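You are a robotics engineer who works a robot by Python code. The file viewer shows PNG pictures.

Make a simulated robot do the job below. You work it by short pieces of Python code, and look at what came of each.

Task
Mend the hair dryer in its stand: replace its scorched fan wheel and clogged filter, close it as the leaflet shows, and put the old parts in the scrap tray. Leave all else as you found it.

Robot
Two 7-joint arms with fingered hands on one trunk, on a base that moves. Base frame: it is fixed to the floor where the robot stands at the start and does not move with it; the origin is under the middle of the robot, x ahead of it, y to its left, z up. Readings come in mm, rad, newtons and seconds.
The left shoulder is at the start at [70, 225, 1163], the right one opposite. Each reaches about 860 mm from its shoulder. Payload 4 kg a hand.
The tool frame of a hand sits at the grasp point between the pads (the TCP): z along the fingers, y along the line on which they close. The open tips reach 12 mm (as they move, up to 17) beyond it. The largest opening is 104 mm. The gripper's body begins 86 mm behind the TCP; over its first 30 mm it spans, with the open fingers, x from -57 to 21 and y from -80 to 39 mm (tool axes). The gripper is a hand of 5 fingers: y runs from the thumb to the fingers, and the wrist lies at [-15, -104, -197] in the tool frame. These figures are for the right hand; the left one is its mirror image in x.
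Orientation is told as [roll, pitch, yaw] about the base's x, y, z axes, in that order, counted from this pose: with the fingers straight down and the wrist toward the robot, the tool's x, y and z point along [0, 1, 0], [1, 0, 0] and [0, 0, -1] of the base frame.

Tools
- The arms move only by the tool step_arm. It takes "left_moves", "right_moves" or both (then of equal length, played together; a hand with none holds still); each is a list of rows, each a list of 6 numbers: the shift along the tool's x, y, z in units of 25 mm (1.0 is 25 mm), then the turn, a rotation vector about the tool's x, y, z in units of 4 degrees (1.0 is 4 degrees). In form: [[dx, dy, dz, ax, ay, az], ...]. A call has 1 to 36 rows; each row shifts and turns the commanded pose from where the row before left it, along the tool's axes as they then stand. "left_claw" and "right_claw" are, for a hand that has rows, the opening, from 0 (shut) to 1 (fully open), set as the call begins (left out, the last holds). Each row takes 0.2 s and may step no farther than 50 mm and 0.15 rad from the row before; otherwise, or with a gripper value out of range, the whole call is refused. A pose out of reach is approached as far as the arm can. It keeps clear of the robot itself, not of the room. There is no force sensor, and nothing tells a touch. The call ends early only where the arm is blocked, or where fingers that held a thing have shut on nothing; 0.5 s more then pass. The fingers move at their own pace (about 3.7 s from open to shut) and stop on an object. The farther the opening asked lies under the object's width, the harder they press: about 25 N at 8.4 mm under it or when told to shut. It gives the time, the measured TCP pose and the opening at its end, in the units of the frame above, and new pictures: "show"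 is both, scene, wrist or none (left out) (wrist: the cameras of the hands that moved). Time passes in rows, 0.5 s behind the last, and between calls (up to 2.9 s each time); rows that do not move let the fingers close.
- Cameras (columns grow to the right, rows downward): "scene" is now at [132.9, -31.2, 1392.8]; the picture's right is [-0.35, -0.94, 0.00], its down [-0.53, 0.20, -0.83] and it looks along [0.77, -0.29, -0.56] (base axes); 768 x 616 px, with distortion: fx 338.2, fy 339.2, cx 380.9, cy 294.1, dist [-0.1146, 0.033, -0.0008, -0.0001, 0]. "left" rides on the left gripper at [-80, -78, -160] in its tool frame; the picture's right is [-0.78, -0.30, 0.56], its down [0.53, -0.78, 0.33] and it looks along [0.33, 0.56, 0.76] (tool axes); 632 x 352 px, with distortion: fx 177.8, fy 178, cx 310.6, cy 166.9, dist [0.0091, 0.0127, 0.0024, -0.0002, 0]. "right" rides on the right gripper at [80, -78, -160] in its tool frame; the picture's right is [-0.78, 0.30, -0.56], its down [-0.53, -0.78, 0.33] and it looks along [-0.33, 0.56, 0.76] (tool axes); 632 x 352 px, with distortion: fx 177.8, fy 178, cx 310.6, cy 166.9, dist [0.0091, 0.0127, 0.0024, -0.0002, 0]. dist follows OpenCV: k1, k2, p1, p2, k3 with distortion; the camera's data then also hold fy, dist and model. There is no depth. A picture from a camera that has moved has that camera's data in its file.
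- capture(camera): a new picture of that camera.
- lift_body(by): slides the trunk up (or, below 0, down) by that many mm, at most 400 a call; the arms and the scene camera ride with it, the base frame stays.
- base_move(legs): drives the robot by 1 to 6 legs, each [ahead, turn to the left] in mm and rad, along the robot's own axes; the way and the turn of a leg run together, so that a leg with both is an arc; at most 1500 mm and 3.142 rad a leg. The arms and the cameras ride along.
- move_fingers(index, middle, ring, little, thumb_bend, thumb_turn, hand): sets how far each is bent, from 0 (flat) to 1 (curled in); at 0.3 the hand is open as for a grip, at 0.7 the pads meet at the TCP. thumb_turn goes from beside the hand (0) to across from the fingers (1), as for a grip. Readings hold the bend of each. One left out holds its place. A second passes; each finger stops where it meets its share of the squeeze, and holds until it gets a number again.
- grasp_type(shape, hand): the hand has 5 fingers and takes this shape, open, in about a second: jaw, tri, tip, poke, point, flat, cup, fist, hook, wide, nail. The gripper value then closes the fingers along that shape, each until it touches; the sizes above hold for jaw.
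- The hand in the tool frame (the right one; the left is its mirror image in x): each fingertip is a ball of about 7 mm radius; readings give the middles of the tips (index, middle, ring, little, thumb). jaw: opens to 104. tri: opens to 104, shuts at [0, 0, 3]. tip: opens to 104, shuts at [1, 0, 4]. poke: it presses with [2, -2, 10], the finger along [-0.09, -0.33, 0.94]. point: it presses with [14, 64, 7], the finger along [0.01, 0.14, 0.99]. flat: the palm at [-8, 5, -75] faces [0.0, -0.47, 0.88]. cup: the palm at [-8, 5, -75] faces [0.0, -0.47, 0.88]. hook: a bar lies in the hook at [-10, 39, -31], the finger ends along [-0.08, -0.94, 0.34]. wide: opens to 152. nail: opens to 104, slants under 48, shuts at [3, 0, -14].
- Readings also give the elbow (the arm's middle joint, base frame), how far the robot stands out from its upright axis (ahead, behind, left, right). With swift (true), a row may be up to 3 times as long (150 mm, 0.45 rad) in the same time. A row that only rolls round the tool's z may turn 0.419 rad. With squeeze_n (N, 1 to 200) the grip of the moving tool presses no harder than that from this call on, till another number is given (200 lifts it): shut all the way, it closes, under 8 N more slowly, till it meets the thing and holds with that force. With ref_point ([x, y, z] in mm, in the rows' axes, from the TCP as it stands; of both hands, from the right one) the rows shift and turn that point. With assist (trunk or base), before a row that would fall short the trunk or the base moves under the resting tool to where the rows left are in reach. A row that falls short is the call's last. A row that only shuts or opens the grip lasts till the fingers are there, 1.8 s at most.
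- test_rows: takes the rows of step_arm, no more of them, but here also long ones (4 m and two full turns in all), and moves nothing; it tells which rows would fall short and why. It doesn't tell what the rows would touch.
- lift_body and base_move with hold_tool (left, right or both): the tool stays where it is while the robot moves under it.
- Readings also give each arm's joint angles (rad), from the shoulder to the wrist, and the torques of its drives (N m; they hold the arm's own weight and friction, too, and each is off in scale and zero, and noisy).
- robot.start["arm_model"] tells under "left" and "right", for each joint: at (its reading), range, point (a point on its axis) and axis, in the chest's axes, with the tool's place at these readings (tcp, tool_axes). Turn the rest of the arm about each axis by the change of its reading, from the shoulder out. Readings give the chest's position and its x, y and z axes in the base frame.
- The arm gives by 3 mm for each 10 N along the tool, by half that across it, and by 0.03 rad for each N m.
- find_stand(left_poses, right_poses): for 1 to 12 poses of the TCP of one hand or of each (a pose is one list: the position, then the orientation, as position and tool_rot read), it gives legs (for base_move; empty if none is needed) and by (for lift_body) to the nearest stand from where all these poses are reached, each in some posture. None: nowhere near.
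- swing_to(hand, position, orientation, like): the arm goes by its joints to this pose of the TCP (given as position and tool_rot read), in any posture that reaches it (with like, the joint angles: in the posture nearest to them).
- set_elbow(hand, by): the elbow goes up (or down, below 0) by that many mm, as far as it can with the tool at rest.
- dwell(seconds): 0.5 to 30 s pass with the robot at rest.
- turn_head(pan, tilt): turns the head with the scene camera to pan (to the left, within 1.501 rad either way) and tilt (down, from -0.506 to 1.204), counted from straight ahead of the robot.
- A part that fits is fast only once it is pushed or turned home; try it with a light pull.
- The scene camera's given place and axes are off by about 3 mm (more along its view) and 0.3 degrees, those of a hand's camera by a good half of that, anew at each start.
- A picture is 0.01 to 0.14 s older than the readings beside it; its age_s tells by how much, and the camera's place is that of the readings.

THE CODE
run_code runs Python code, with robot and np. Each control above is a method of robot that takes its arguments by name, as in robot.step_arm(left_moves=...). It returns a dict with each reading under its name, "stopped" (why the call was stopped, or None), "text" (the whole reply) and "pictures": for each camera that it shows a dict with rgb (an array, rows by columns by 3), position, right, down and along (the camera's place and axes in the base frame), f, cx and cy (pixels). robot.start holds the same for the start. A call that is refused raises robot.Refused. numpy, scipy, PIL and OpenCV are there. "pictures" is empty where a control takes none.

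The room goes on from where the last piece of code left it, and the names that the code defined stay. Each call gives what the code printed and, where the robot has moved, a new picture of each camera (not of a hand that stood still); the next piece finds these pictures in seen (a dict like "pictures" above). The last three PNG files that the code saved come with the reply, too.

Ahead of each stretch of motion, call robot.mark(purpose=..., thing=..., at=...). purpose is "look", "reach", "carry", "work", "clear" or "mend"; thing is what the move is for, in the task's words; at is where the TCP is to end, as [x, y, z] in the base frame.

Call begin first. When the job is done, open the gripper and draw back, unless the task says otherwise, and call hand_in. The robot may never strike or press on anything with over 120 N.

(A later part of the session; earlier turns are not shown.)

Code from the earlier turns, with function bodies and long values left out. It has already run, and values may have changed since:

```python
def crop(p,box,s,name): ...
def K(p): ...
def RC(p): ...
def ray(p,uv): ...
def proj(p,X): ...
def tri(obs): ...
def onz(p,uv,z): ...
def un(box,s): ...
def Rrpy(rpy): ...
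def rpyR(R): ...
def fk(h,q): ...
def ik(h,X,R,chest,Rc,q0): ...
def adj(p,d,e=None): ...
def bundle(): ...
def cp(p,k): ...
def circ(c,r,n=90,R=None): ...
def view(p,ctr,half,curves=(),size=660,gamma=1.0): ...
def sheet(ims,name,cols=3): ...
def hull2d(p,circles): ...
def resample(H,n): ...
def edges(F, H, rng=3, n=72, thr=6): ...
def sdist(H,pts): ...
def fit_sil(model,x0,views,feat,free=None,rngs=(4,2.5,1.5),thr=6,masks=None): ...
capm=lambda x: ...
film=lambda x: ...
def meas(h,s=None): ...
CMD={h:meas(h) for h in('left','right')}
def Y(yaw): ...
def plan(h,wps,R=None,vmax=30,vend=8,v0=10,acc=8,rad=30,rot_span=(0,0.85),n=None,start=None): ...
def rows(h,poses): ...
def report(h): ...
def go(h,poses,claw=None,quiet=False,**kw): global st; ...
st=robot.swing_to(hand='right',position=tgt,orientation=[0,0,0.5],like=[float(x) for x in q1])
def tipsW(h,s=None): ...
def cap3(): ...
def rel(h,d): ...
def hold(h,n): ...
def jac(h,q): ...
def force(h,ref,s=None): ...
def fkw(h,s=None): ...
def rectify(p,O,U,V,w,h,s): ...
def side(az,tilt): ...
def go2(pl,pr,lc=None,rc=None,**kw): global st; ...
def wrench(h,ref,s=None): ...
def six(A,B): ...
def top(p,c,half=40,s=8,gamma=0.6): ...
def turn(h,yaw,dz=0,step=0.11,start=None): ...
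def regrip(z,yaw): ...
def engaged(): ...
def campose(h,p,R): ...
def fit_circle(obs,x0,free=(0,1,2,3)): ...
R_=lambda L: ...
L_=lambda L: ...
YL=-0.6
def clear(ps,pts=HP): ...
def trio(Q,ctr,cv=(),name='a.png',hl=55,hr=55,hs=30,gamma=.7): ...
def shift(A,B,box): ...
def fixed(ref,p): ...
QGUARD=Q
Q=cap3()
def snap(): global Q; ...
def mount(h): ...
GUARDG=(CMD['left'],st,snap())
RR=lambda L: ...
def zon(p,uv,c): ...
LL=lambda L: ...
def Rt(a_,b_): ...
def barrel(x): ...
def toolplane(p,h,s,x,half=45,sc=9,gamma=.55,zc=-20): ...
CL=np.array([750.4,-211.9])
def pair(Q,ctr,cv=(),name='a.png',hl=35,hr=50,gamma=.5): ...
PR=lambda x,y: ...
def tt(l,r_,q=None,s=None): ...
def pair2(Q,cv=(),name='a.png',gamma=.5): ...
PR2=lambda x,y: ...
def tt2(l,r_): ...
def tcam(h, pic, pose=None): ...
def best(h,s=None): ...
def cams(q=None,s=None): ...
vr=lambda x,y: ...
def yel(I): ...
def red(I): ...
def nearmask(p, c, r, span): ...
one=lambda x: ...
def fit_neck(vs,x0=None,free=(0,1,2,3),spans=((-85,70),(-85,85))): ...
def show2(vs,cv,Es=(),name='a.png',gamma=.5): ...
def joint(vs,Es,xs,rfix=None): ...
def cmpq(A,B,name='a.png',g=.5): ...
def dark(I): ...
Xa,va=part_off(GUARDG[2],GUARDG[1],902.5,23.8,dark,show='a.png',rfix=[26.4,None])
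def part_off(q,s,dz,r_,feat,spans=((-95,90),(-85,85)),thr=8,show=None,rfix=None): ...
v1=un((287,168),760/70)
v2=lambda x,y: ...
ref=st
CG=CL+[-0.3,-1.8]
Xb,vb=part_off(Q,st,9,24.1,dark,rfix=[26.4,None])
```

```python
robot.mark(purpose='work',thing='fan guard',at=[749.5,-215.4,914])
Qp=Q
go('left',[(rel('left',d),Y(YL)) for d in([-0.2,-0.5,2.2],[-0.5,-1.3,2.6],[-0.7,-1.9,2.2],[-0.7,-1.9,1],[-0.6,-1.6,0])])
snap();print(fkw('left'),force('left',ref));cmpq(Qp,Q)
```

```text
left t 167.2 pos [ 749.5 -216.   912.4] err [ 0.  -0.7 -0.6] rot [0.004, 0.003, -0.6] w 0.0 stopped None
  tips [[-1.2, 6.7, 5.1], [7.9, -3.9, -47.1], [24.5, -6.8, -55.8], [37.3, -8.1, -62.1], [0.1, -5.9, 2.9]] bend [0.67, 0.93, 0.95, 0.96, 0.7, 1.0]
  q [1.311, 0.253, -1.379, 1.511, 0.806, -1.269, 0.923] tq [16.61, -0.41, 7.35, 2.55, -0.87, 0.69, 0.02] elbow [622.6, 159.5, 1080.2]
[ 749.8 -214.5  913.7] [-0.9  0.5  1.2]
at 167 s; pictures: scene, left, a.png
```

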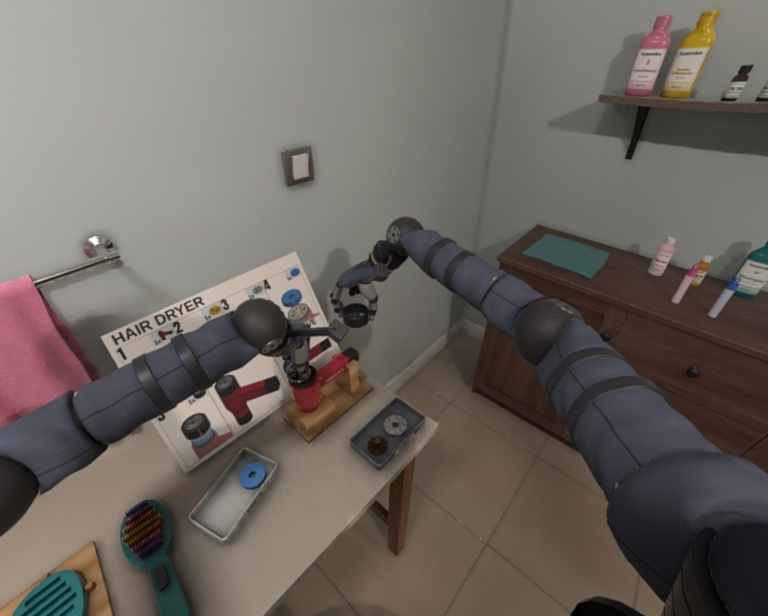

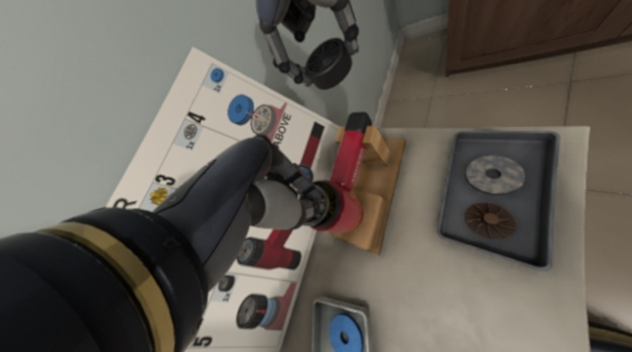

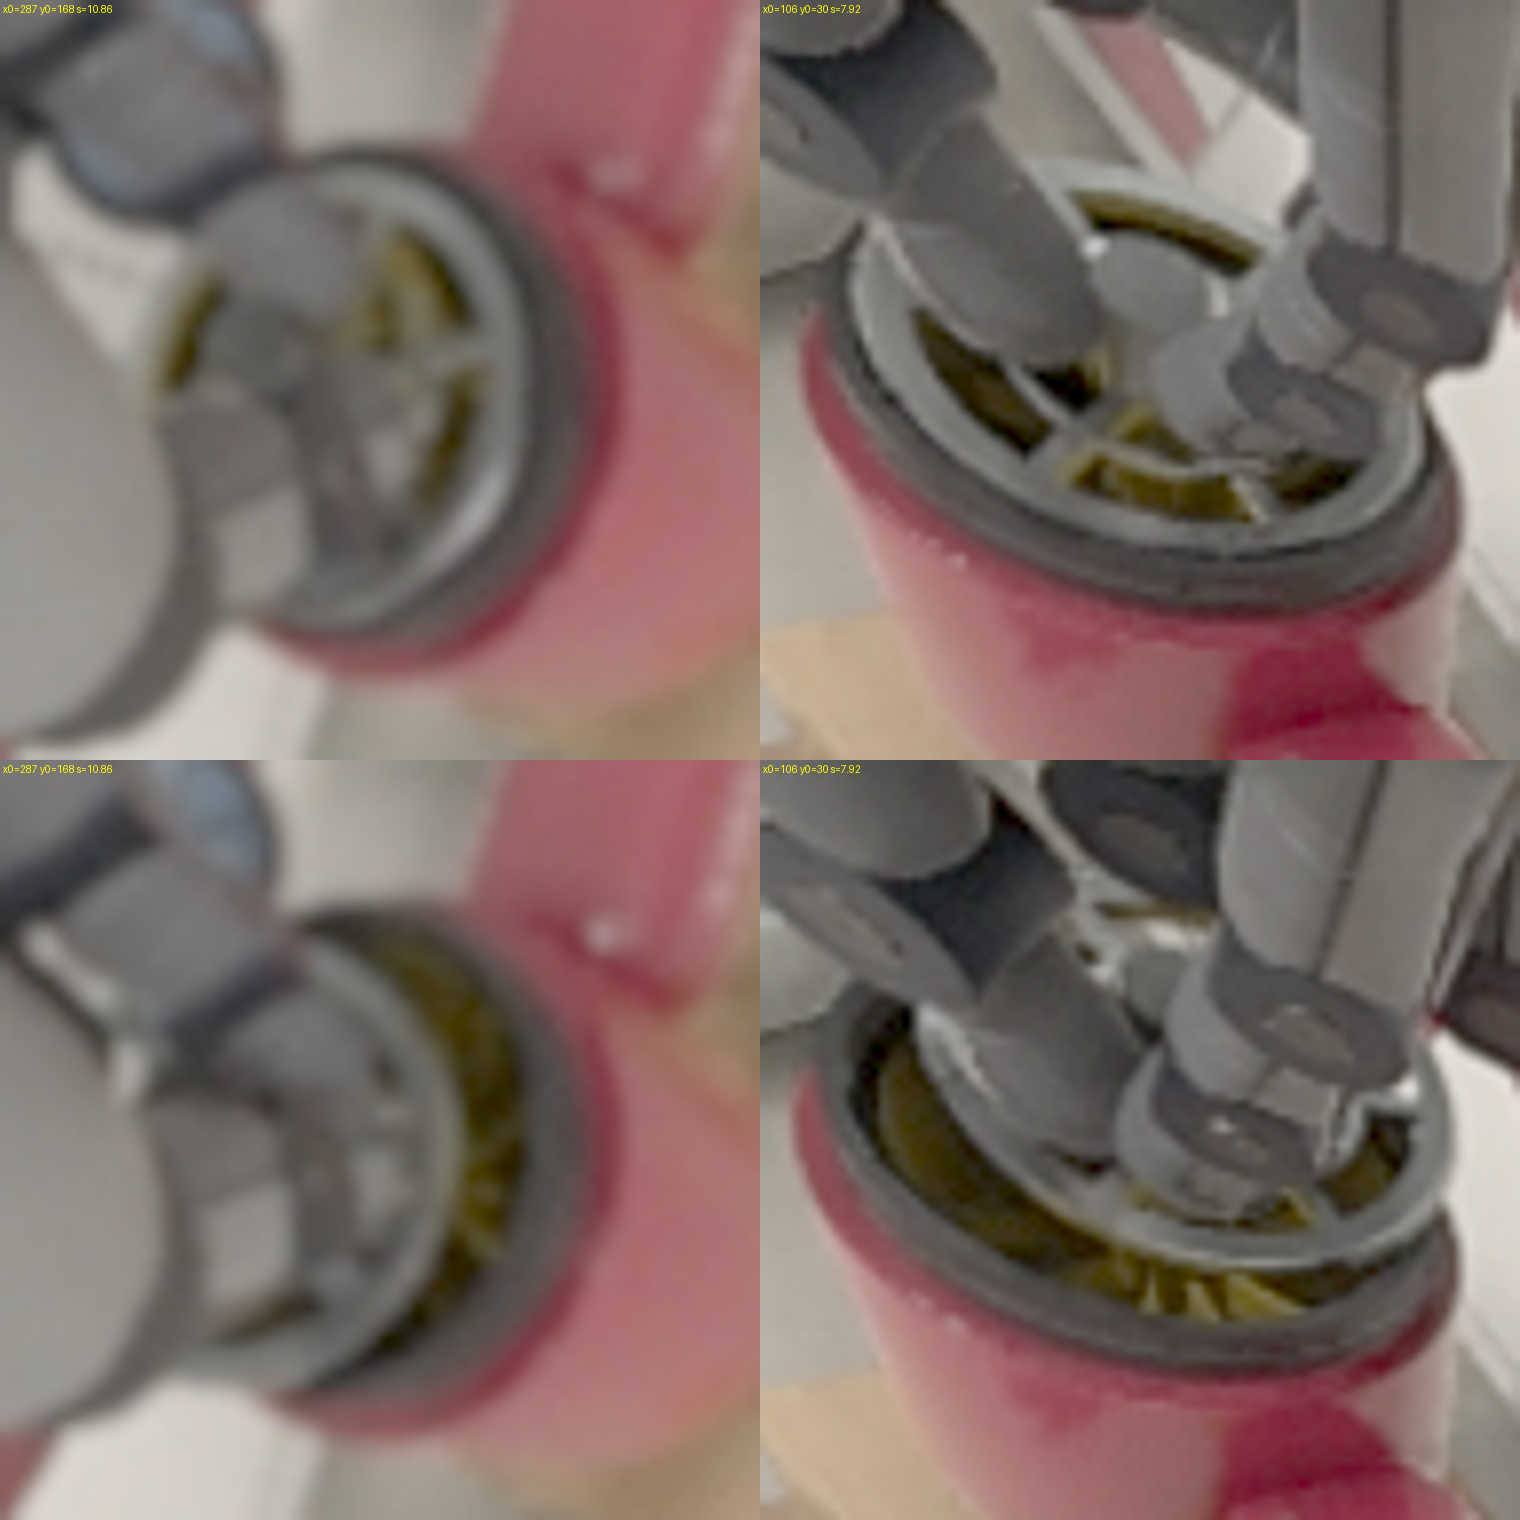

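```python
import inspect
snap()
cmpq(Q,GUARDG[2],'a.png')
sheet([view(Q['left'],(322,203),70,[],760,.5),view(Q['right'],(154,78),76,[],760,.5),view(Q['scene'],(315,385),40,[],760,.6),view(QGUARD['right'],(154,78),48,[],760,.5)],'b.png',2)
```

```text
at 167 s; pictures: a.png, b.png
```

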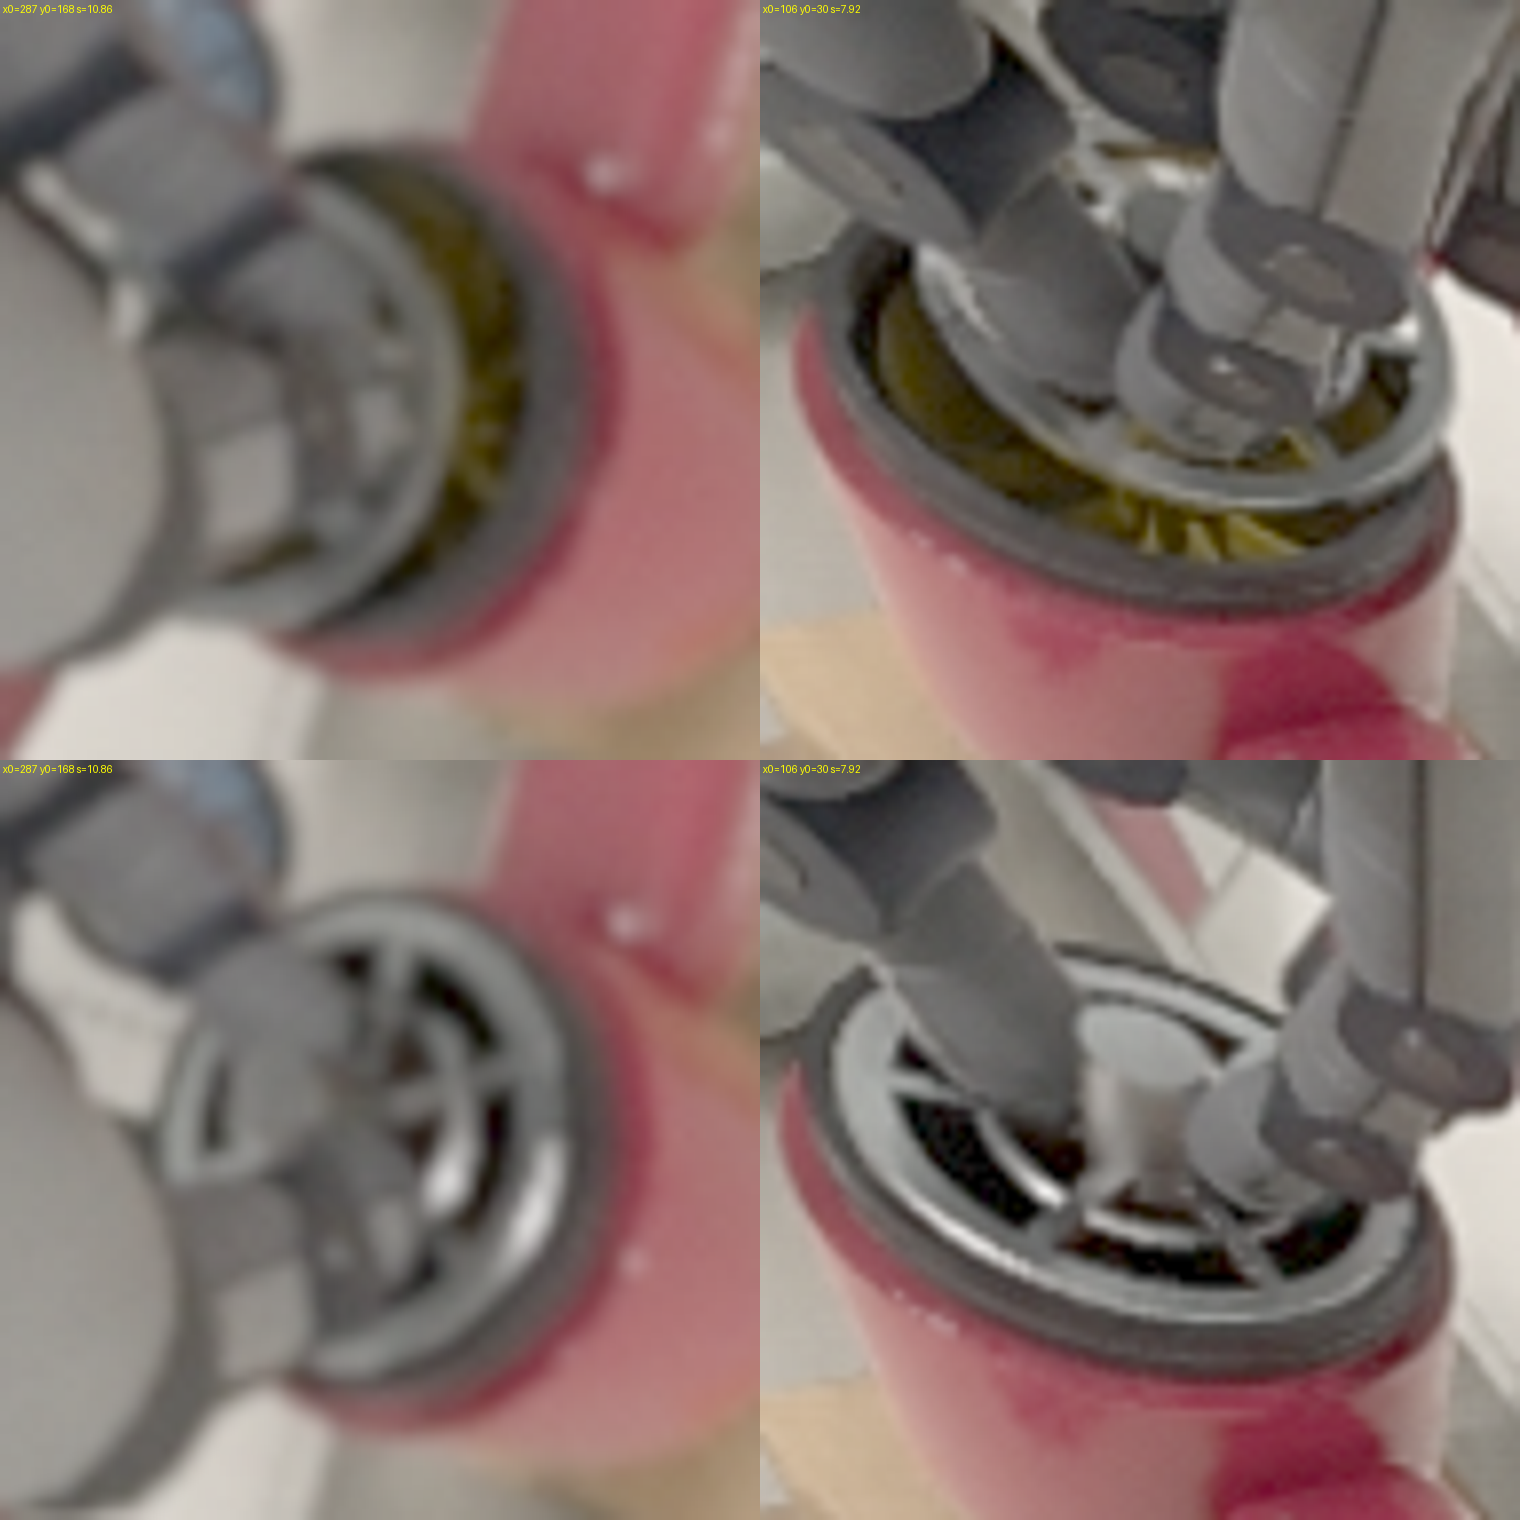

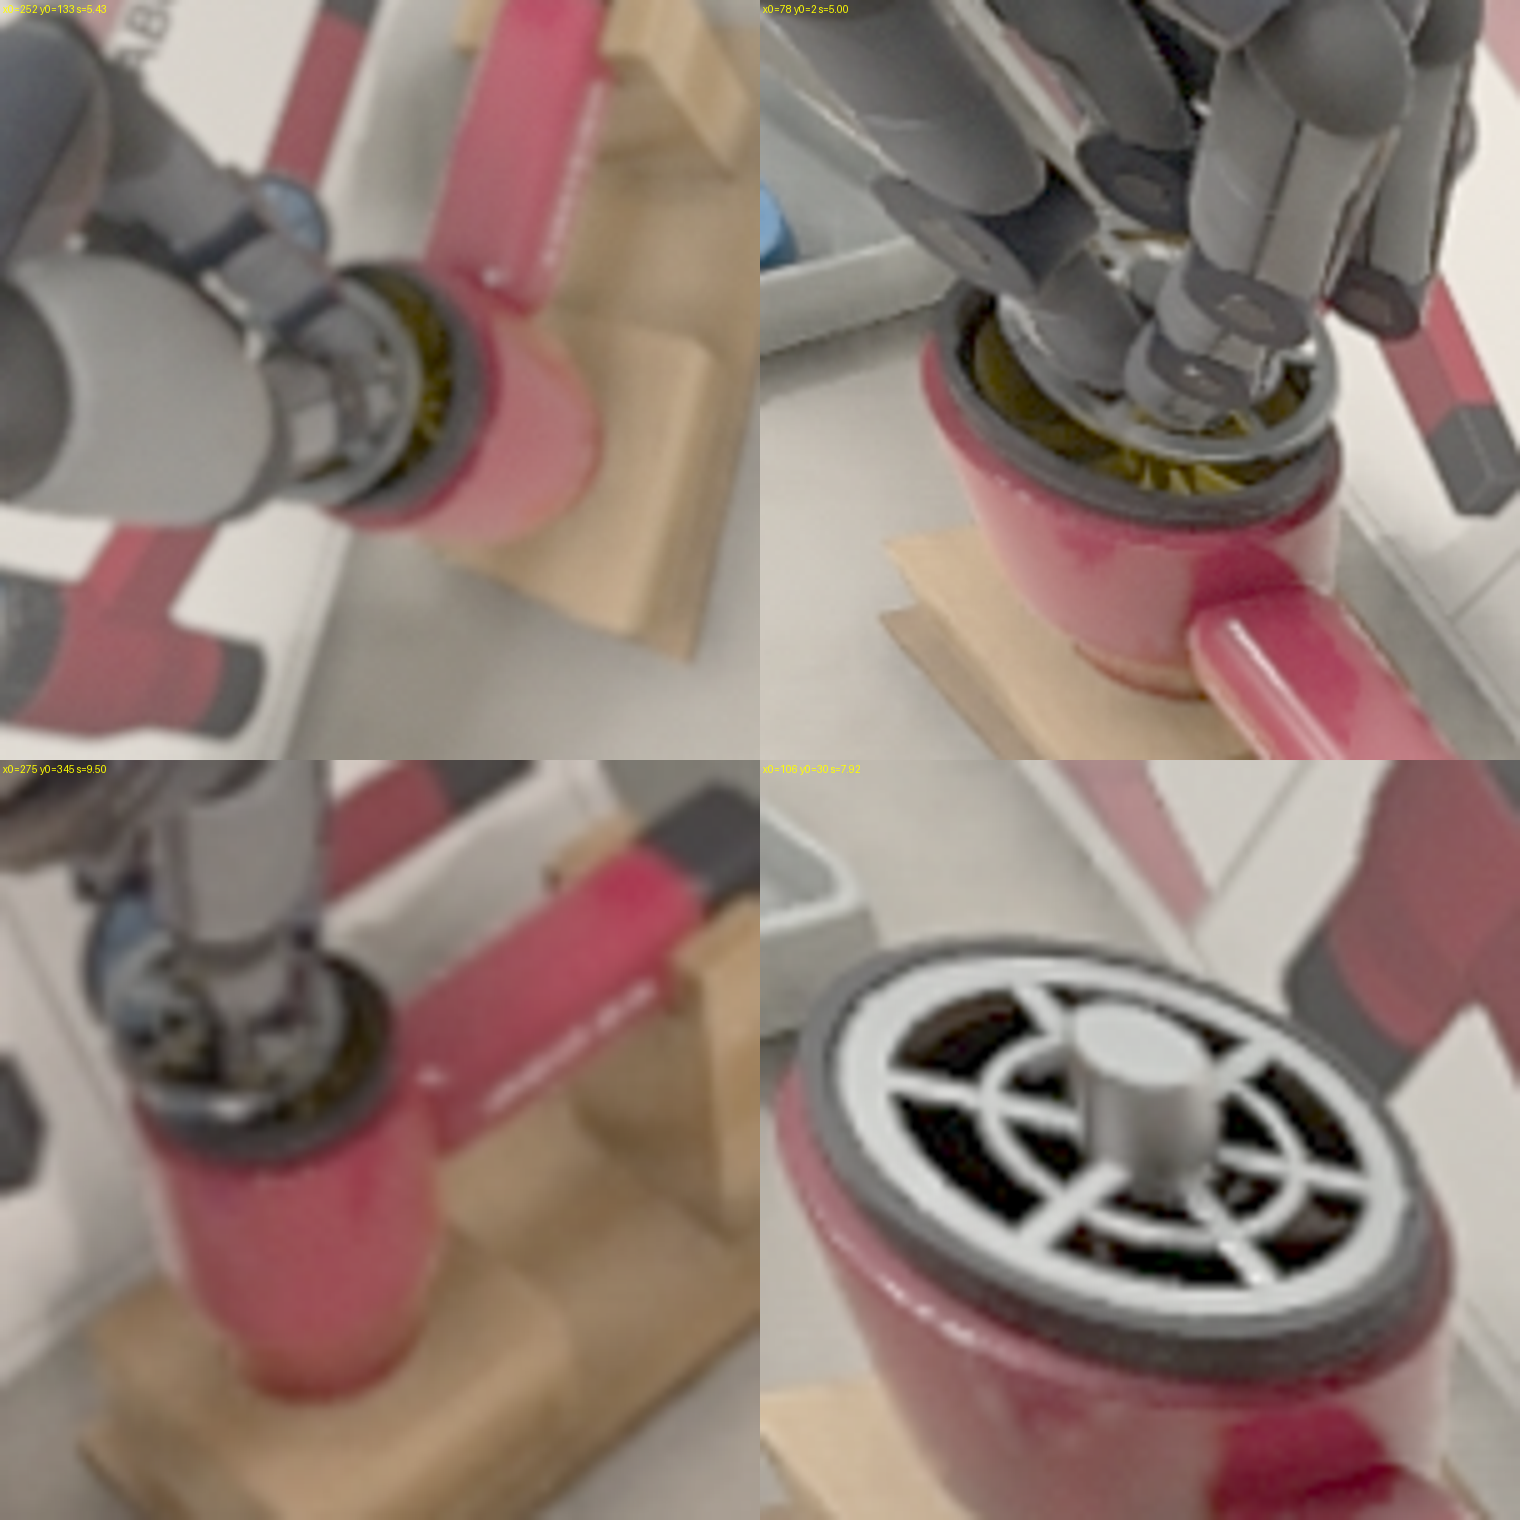

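```python
robot.mark(purpose="mend",thing="guard",at=[749.0,-216.0,936])
go('left',plan('left',[[749.0,-216.0,936]],v0=1.5,acc=1.5,vmax=6,vend=3))
snap()
sheet([view(Q['left'],(322,203),50,[],760,.5),view(Q['right'],(154,78),48,[],760,.5),view(Q['scene'],(315,385),40,[],760,.6),view(QGUARD['right'],(154,78),48,[],760,.5)],'b.png',2)
```

```text
left t 169.2 pos [ 749.2 -218.   934.9] err [ 0.2 -2.  -1.1] rot [0.002, 0.002, -0.603] w 0.0 stopped None
  tips [[-2.8, 6.1, 3.3], [8.5, -2.2, -55.4], [25.5, -6.5, -61.6], [36.8, -6.8, -67.0], [1.5, -4.5, 2.8]] bend [0.7, 0.98, 1.0, 1.0, 0.7, 1.0]
  q [1.34, 0.248, -1.354, 1.52, 0.834, -1.306, 0.913] tq [17.21, -0.9, 6.8, 2.15, -0.86, 0.64, 0.08] elbow [623.5, 155.9, 1094.3]
at 169 s; pictures: scene, left, b.png
```

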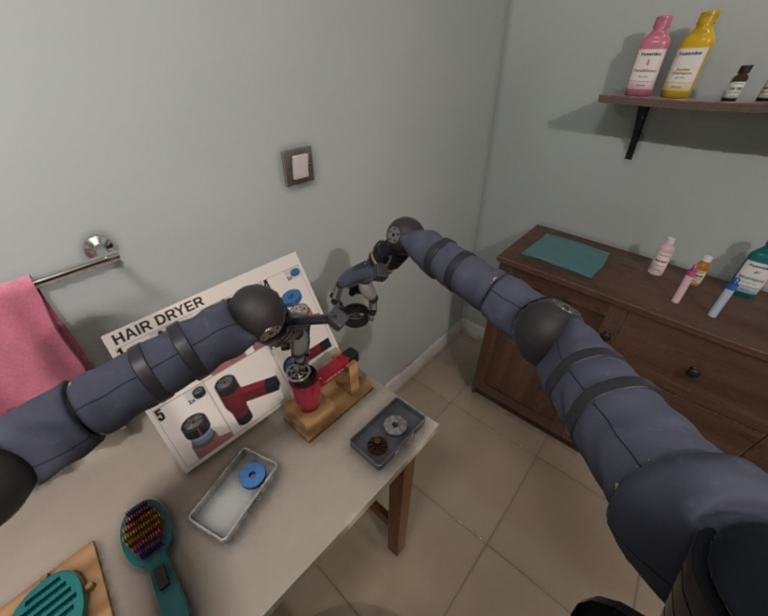

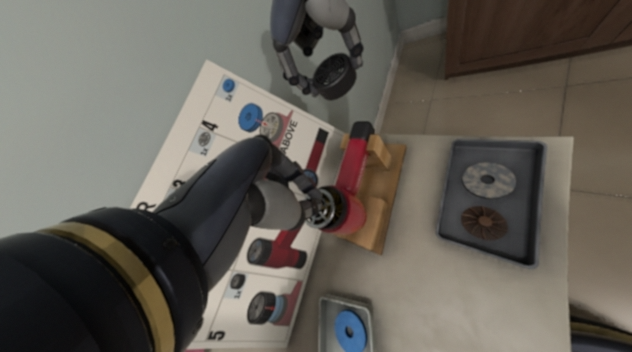

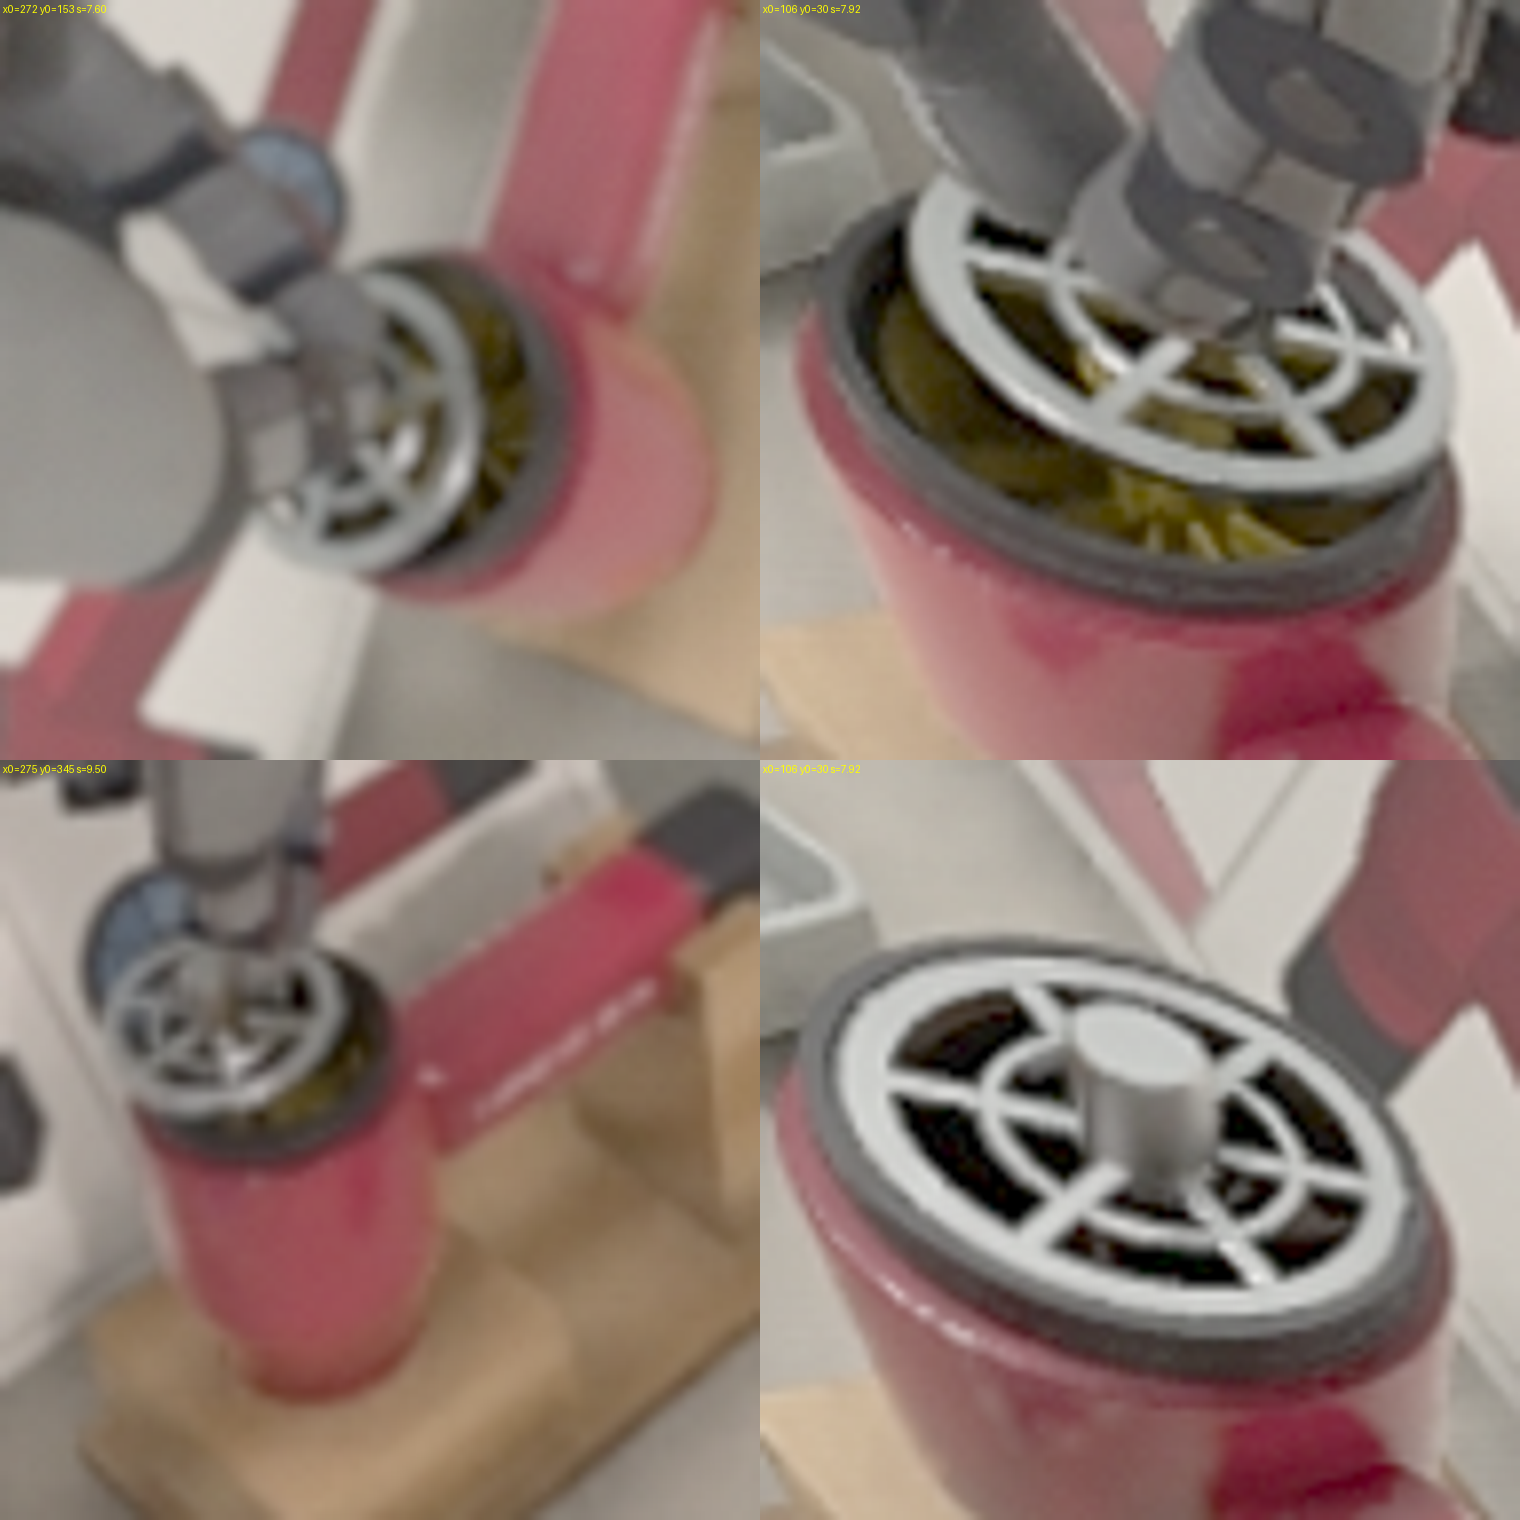

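```python
vl,vr=cams()
vs_=cp(Q['scene'],'s')
sheet([top(vl,(753,-210,905.3)),top(vr,(753,-210,905.3)),top(vs_,(753,-210,905.3)),top(vl,(753,-210,901.8)),top(vr,(753,-210,901.8)),top(vs_,(753,-210,901.8))],'a.png',3)
```

```text
at 169 s; pictures: a.png
```

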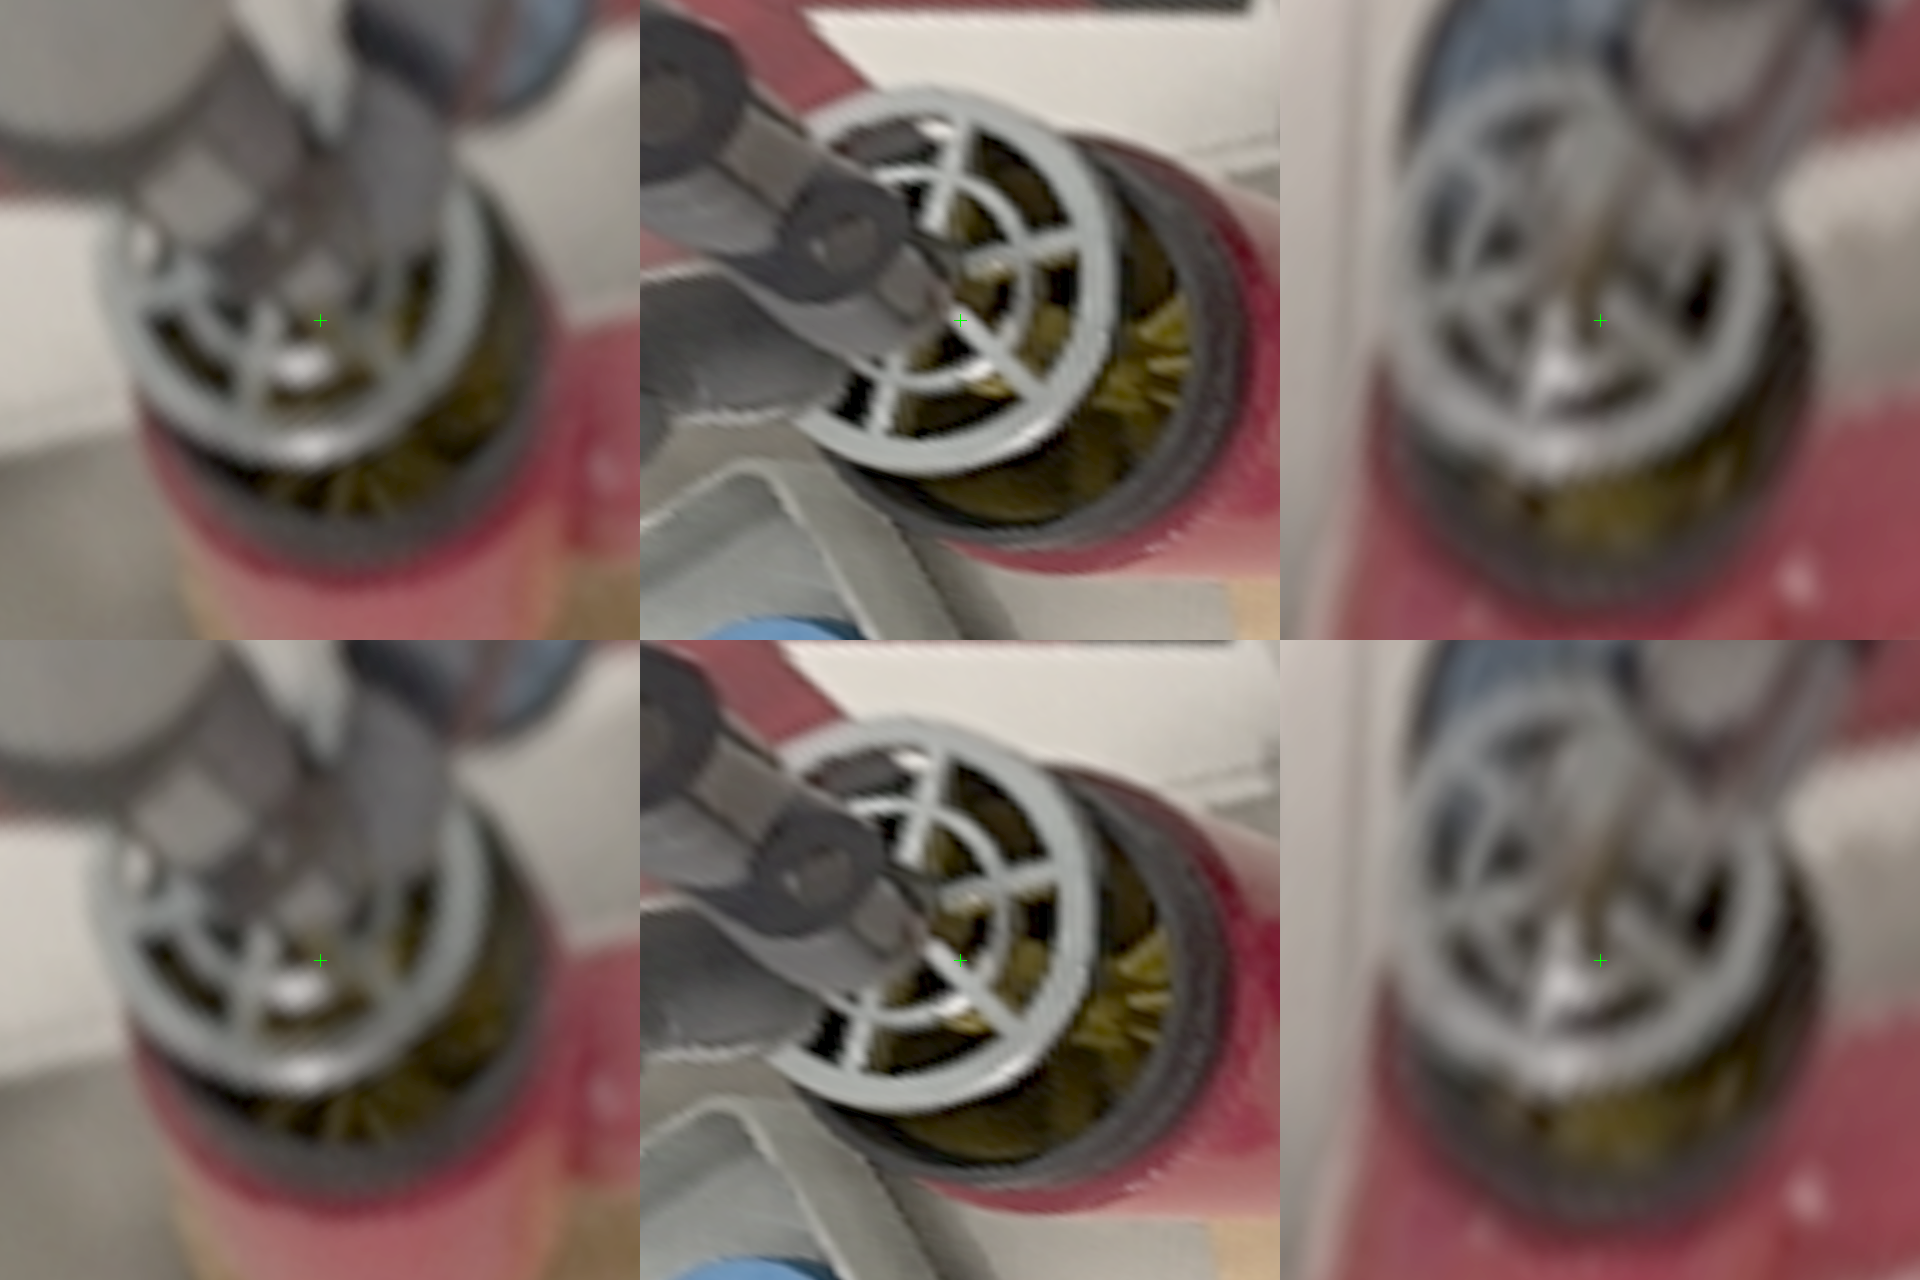

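```python
vs=list(cams());xn,En=fit_neck(vs);Xn,vs=joint(vs,[En],[xn])
print(best('left')[0],meas('left')[0],CMD['left'][0])
grey=lambda a: a[...,2]
xg,Eg=fit_sil(one,[758.3,-206.3,905.5,24.3],vs,lambda a:-a[...,2],free=[0,1,2,3],rngs=(2,1.5,1.2),thr=5,masks=[nearmask(p,np.array([758.3,-206.3,905.5]),24,s) for p,s in zip(vs,((-60,90),(-110,70)))])
xg2,Eg2=fit_sil(one,[758.3,-206.3,905.5,24.3],vs,grey,free=[0,1,2,3],rngs=(2,1.5,1.2),thr=5,masks=[nearmask(p,np.array([758.3,-206.3,905.5]),24,s) for p,s in zip(vs,((-60,90),(-110,70)))])
show2(vs,[circ(Xn[0][:3],Xn[0][3]),circ(xg[:3],xg[3]),circ(xg2[:3],xg2[3])],[En,Eg2])
```

```text
fit [ 750.95 -214.34  896.1    26.33] n [29, 32] med 0.21
[[751.99, -212.99, 895.31, 26.14]] t 1.49 med 0.09 diff [0. 0. 0. 0.]
[ 748.8  -217.    935.05] [ 749.2 -218.   934.9] [ 749. -216.  936.]
fit [ 758.61 -206.53  907.65   23.81] n [31, 36] med 0.19
fit [ 760.62 -202.38  893.98   23.61] n [12, 8] med 0.3
at 169 s; pictures: a.png
```

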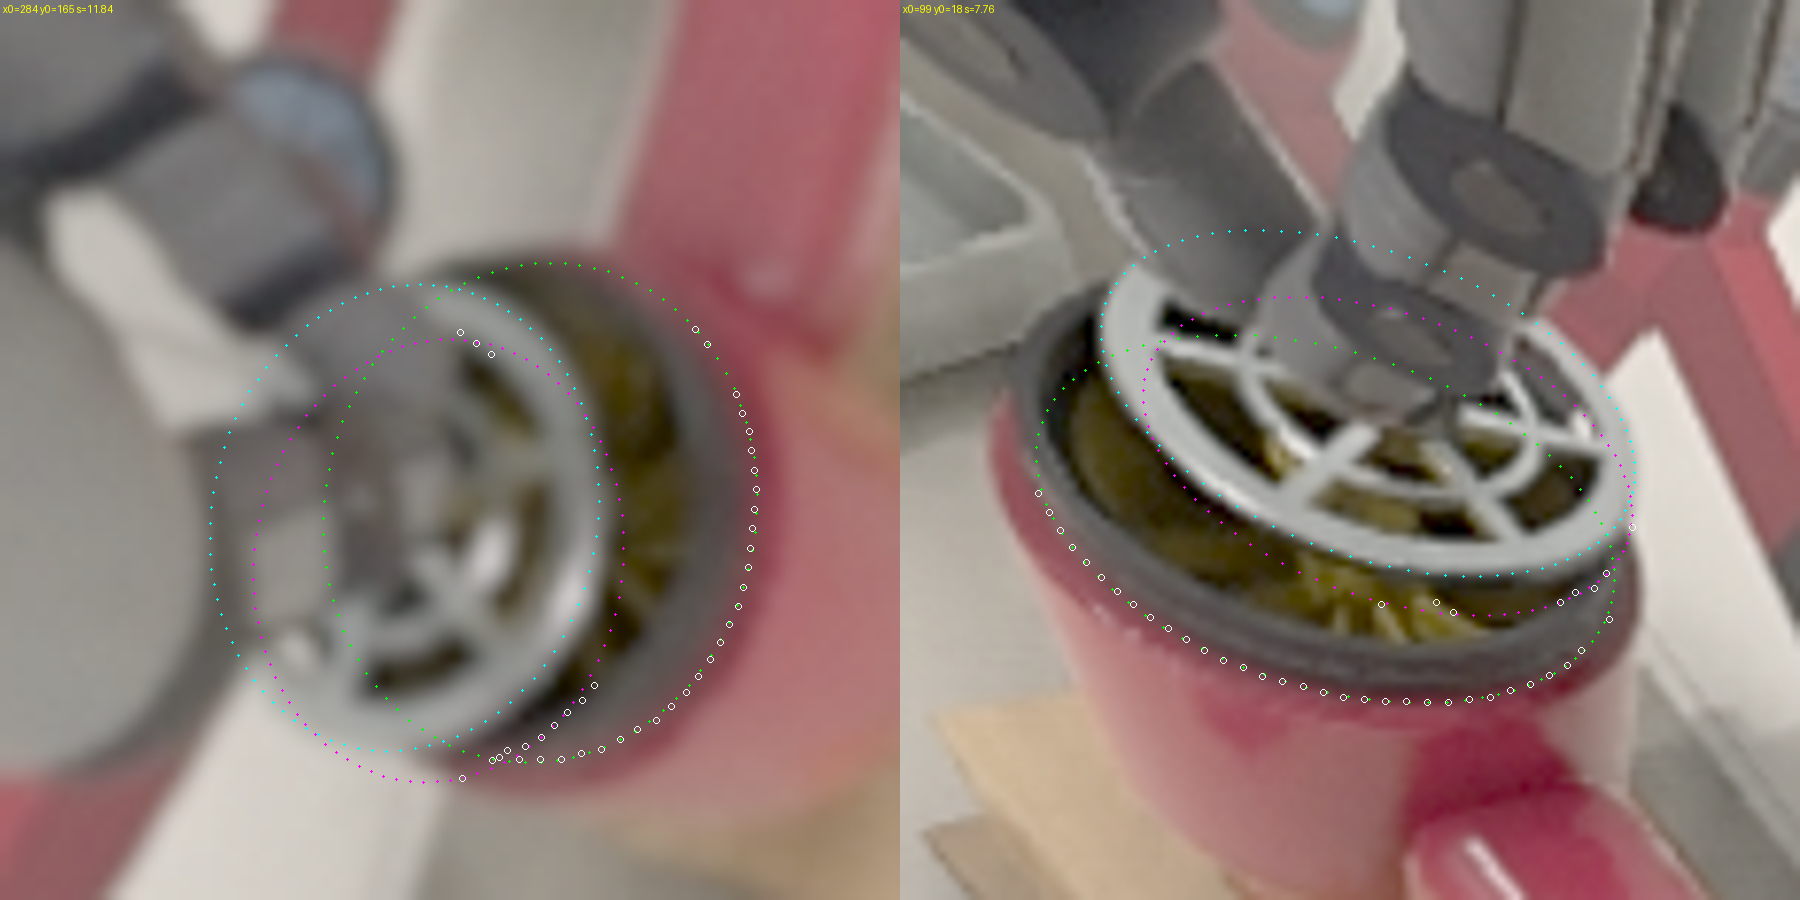

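```python
robot.mark(purpose="mend",thing="guard",at=[760.6,-206.1,917])
go('left',plan('left',[[771,-195.8,936],[771,-195.8,920],[765.5,-201.0,919.5]],v0=4,acc=2,vmax=7,vend=1.5,rad=[6,2.5]))
snap()
def four(name='b.png'): sheet([view(Q['left'],(322,203),42,[],760,.5),view(Q['right'],(154,78),48,[],760,.5),view(Q['scene'],(305,375),30,[],760,.6),view(QGUARD['right'],(154,78),48,[],760,.5)],name,2)
four()
```

```text
left t 171.7 pos [ 765.2 -201.3  917.5] err [-0.3 -0.3 -2. ] rot [0.004, 0.002, -0.599] w 0.0 stopped None
  tips [[-7.9, -5.2, -0.4], [7.9, -3.2, -55.8], [25.2, -6.5, -63.7], [36.0, -7.3, -68.5], [1.5, 6.5, -2.0]] bend [0.73, 0.99, 1.0, 1.0, 0.73, 1.0]
  q [1.309, 0.284, -1.351, 1.499, 0.826, -1.258, 0.869] tq [16.84, -0.88, 6.99, 2.43, -0.55, 0.65, 0.07] elbow [622.6, 174.5, 1081.6]
at 172 s; pictures: scene, left, b.png
```

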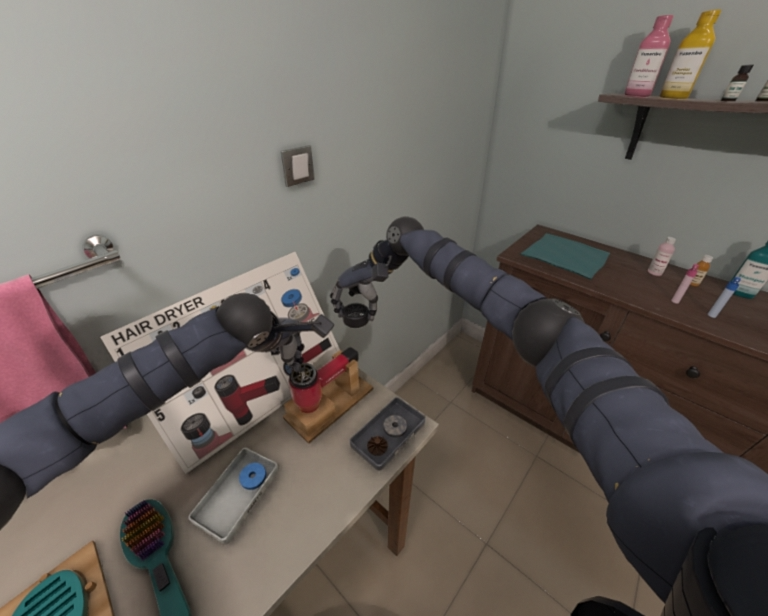

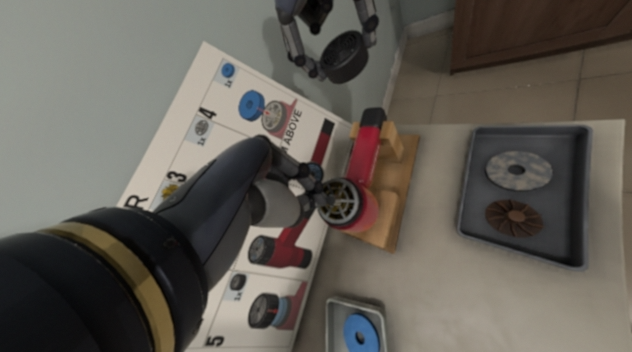

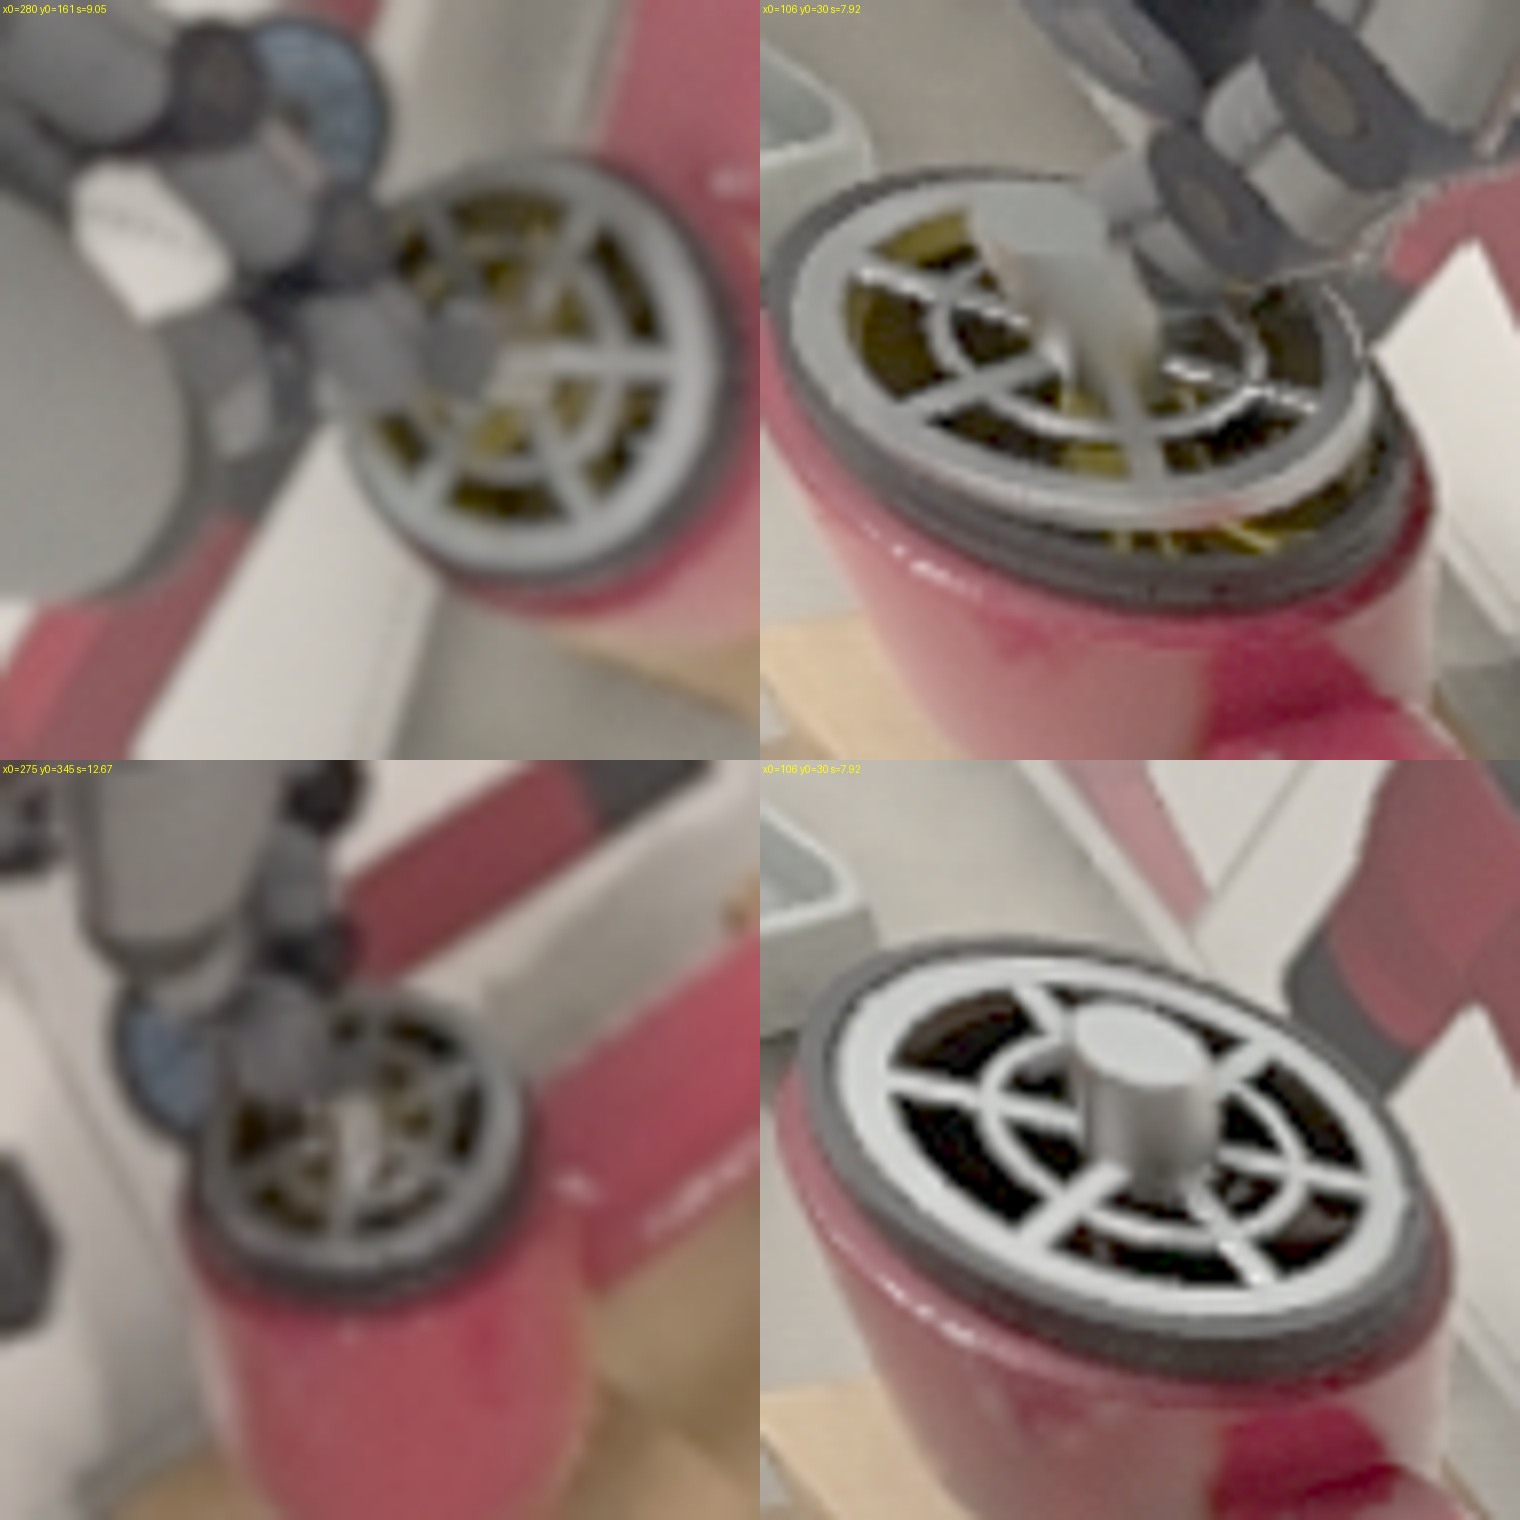

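```python
robot.mark(purpose="mend",thing="guard",at=[773.5,-196.2,920])
go('left',plan('left',[[773.5,-196.2,920]],v0=1,acc=.5,vmax=1.6,vend=1.5))
snap();four()
```

```text
left t 172.7 pos [ 769.2 -198.4  918.8] err [-4.3 -2.2 -1.2] rot [0.002, 0.002, -0.599] w 0.0 stopped stopped in row 4 (left hand): the held thing left the tool; the commanded pose is now the measured one
  tips [[-4.2, -2.4, 1.4], [9.1, -0.4, -59.6], [25.3, -4.2, -66.8], [37.1, -5.0, -71.7], [7.4, 3.7, 0.1]] bend [0.72, 1.0, 1.0, 1.0, 0.7, 1.0]
  q [1.309, 0.291, -1.347, 1.496, 0.831, -1.253, 0.859] tq [16.55, -0.02, 7.08, 2.72, -0.81, 0.71, 0.05] elbow [621.1, 173.9, 1084.1]
at 173 s; pictures: scene, left, b.png
```

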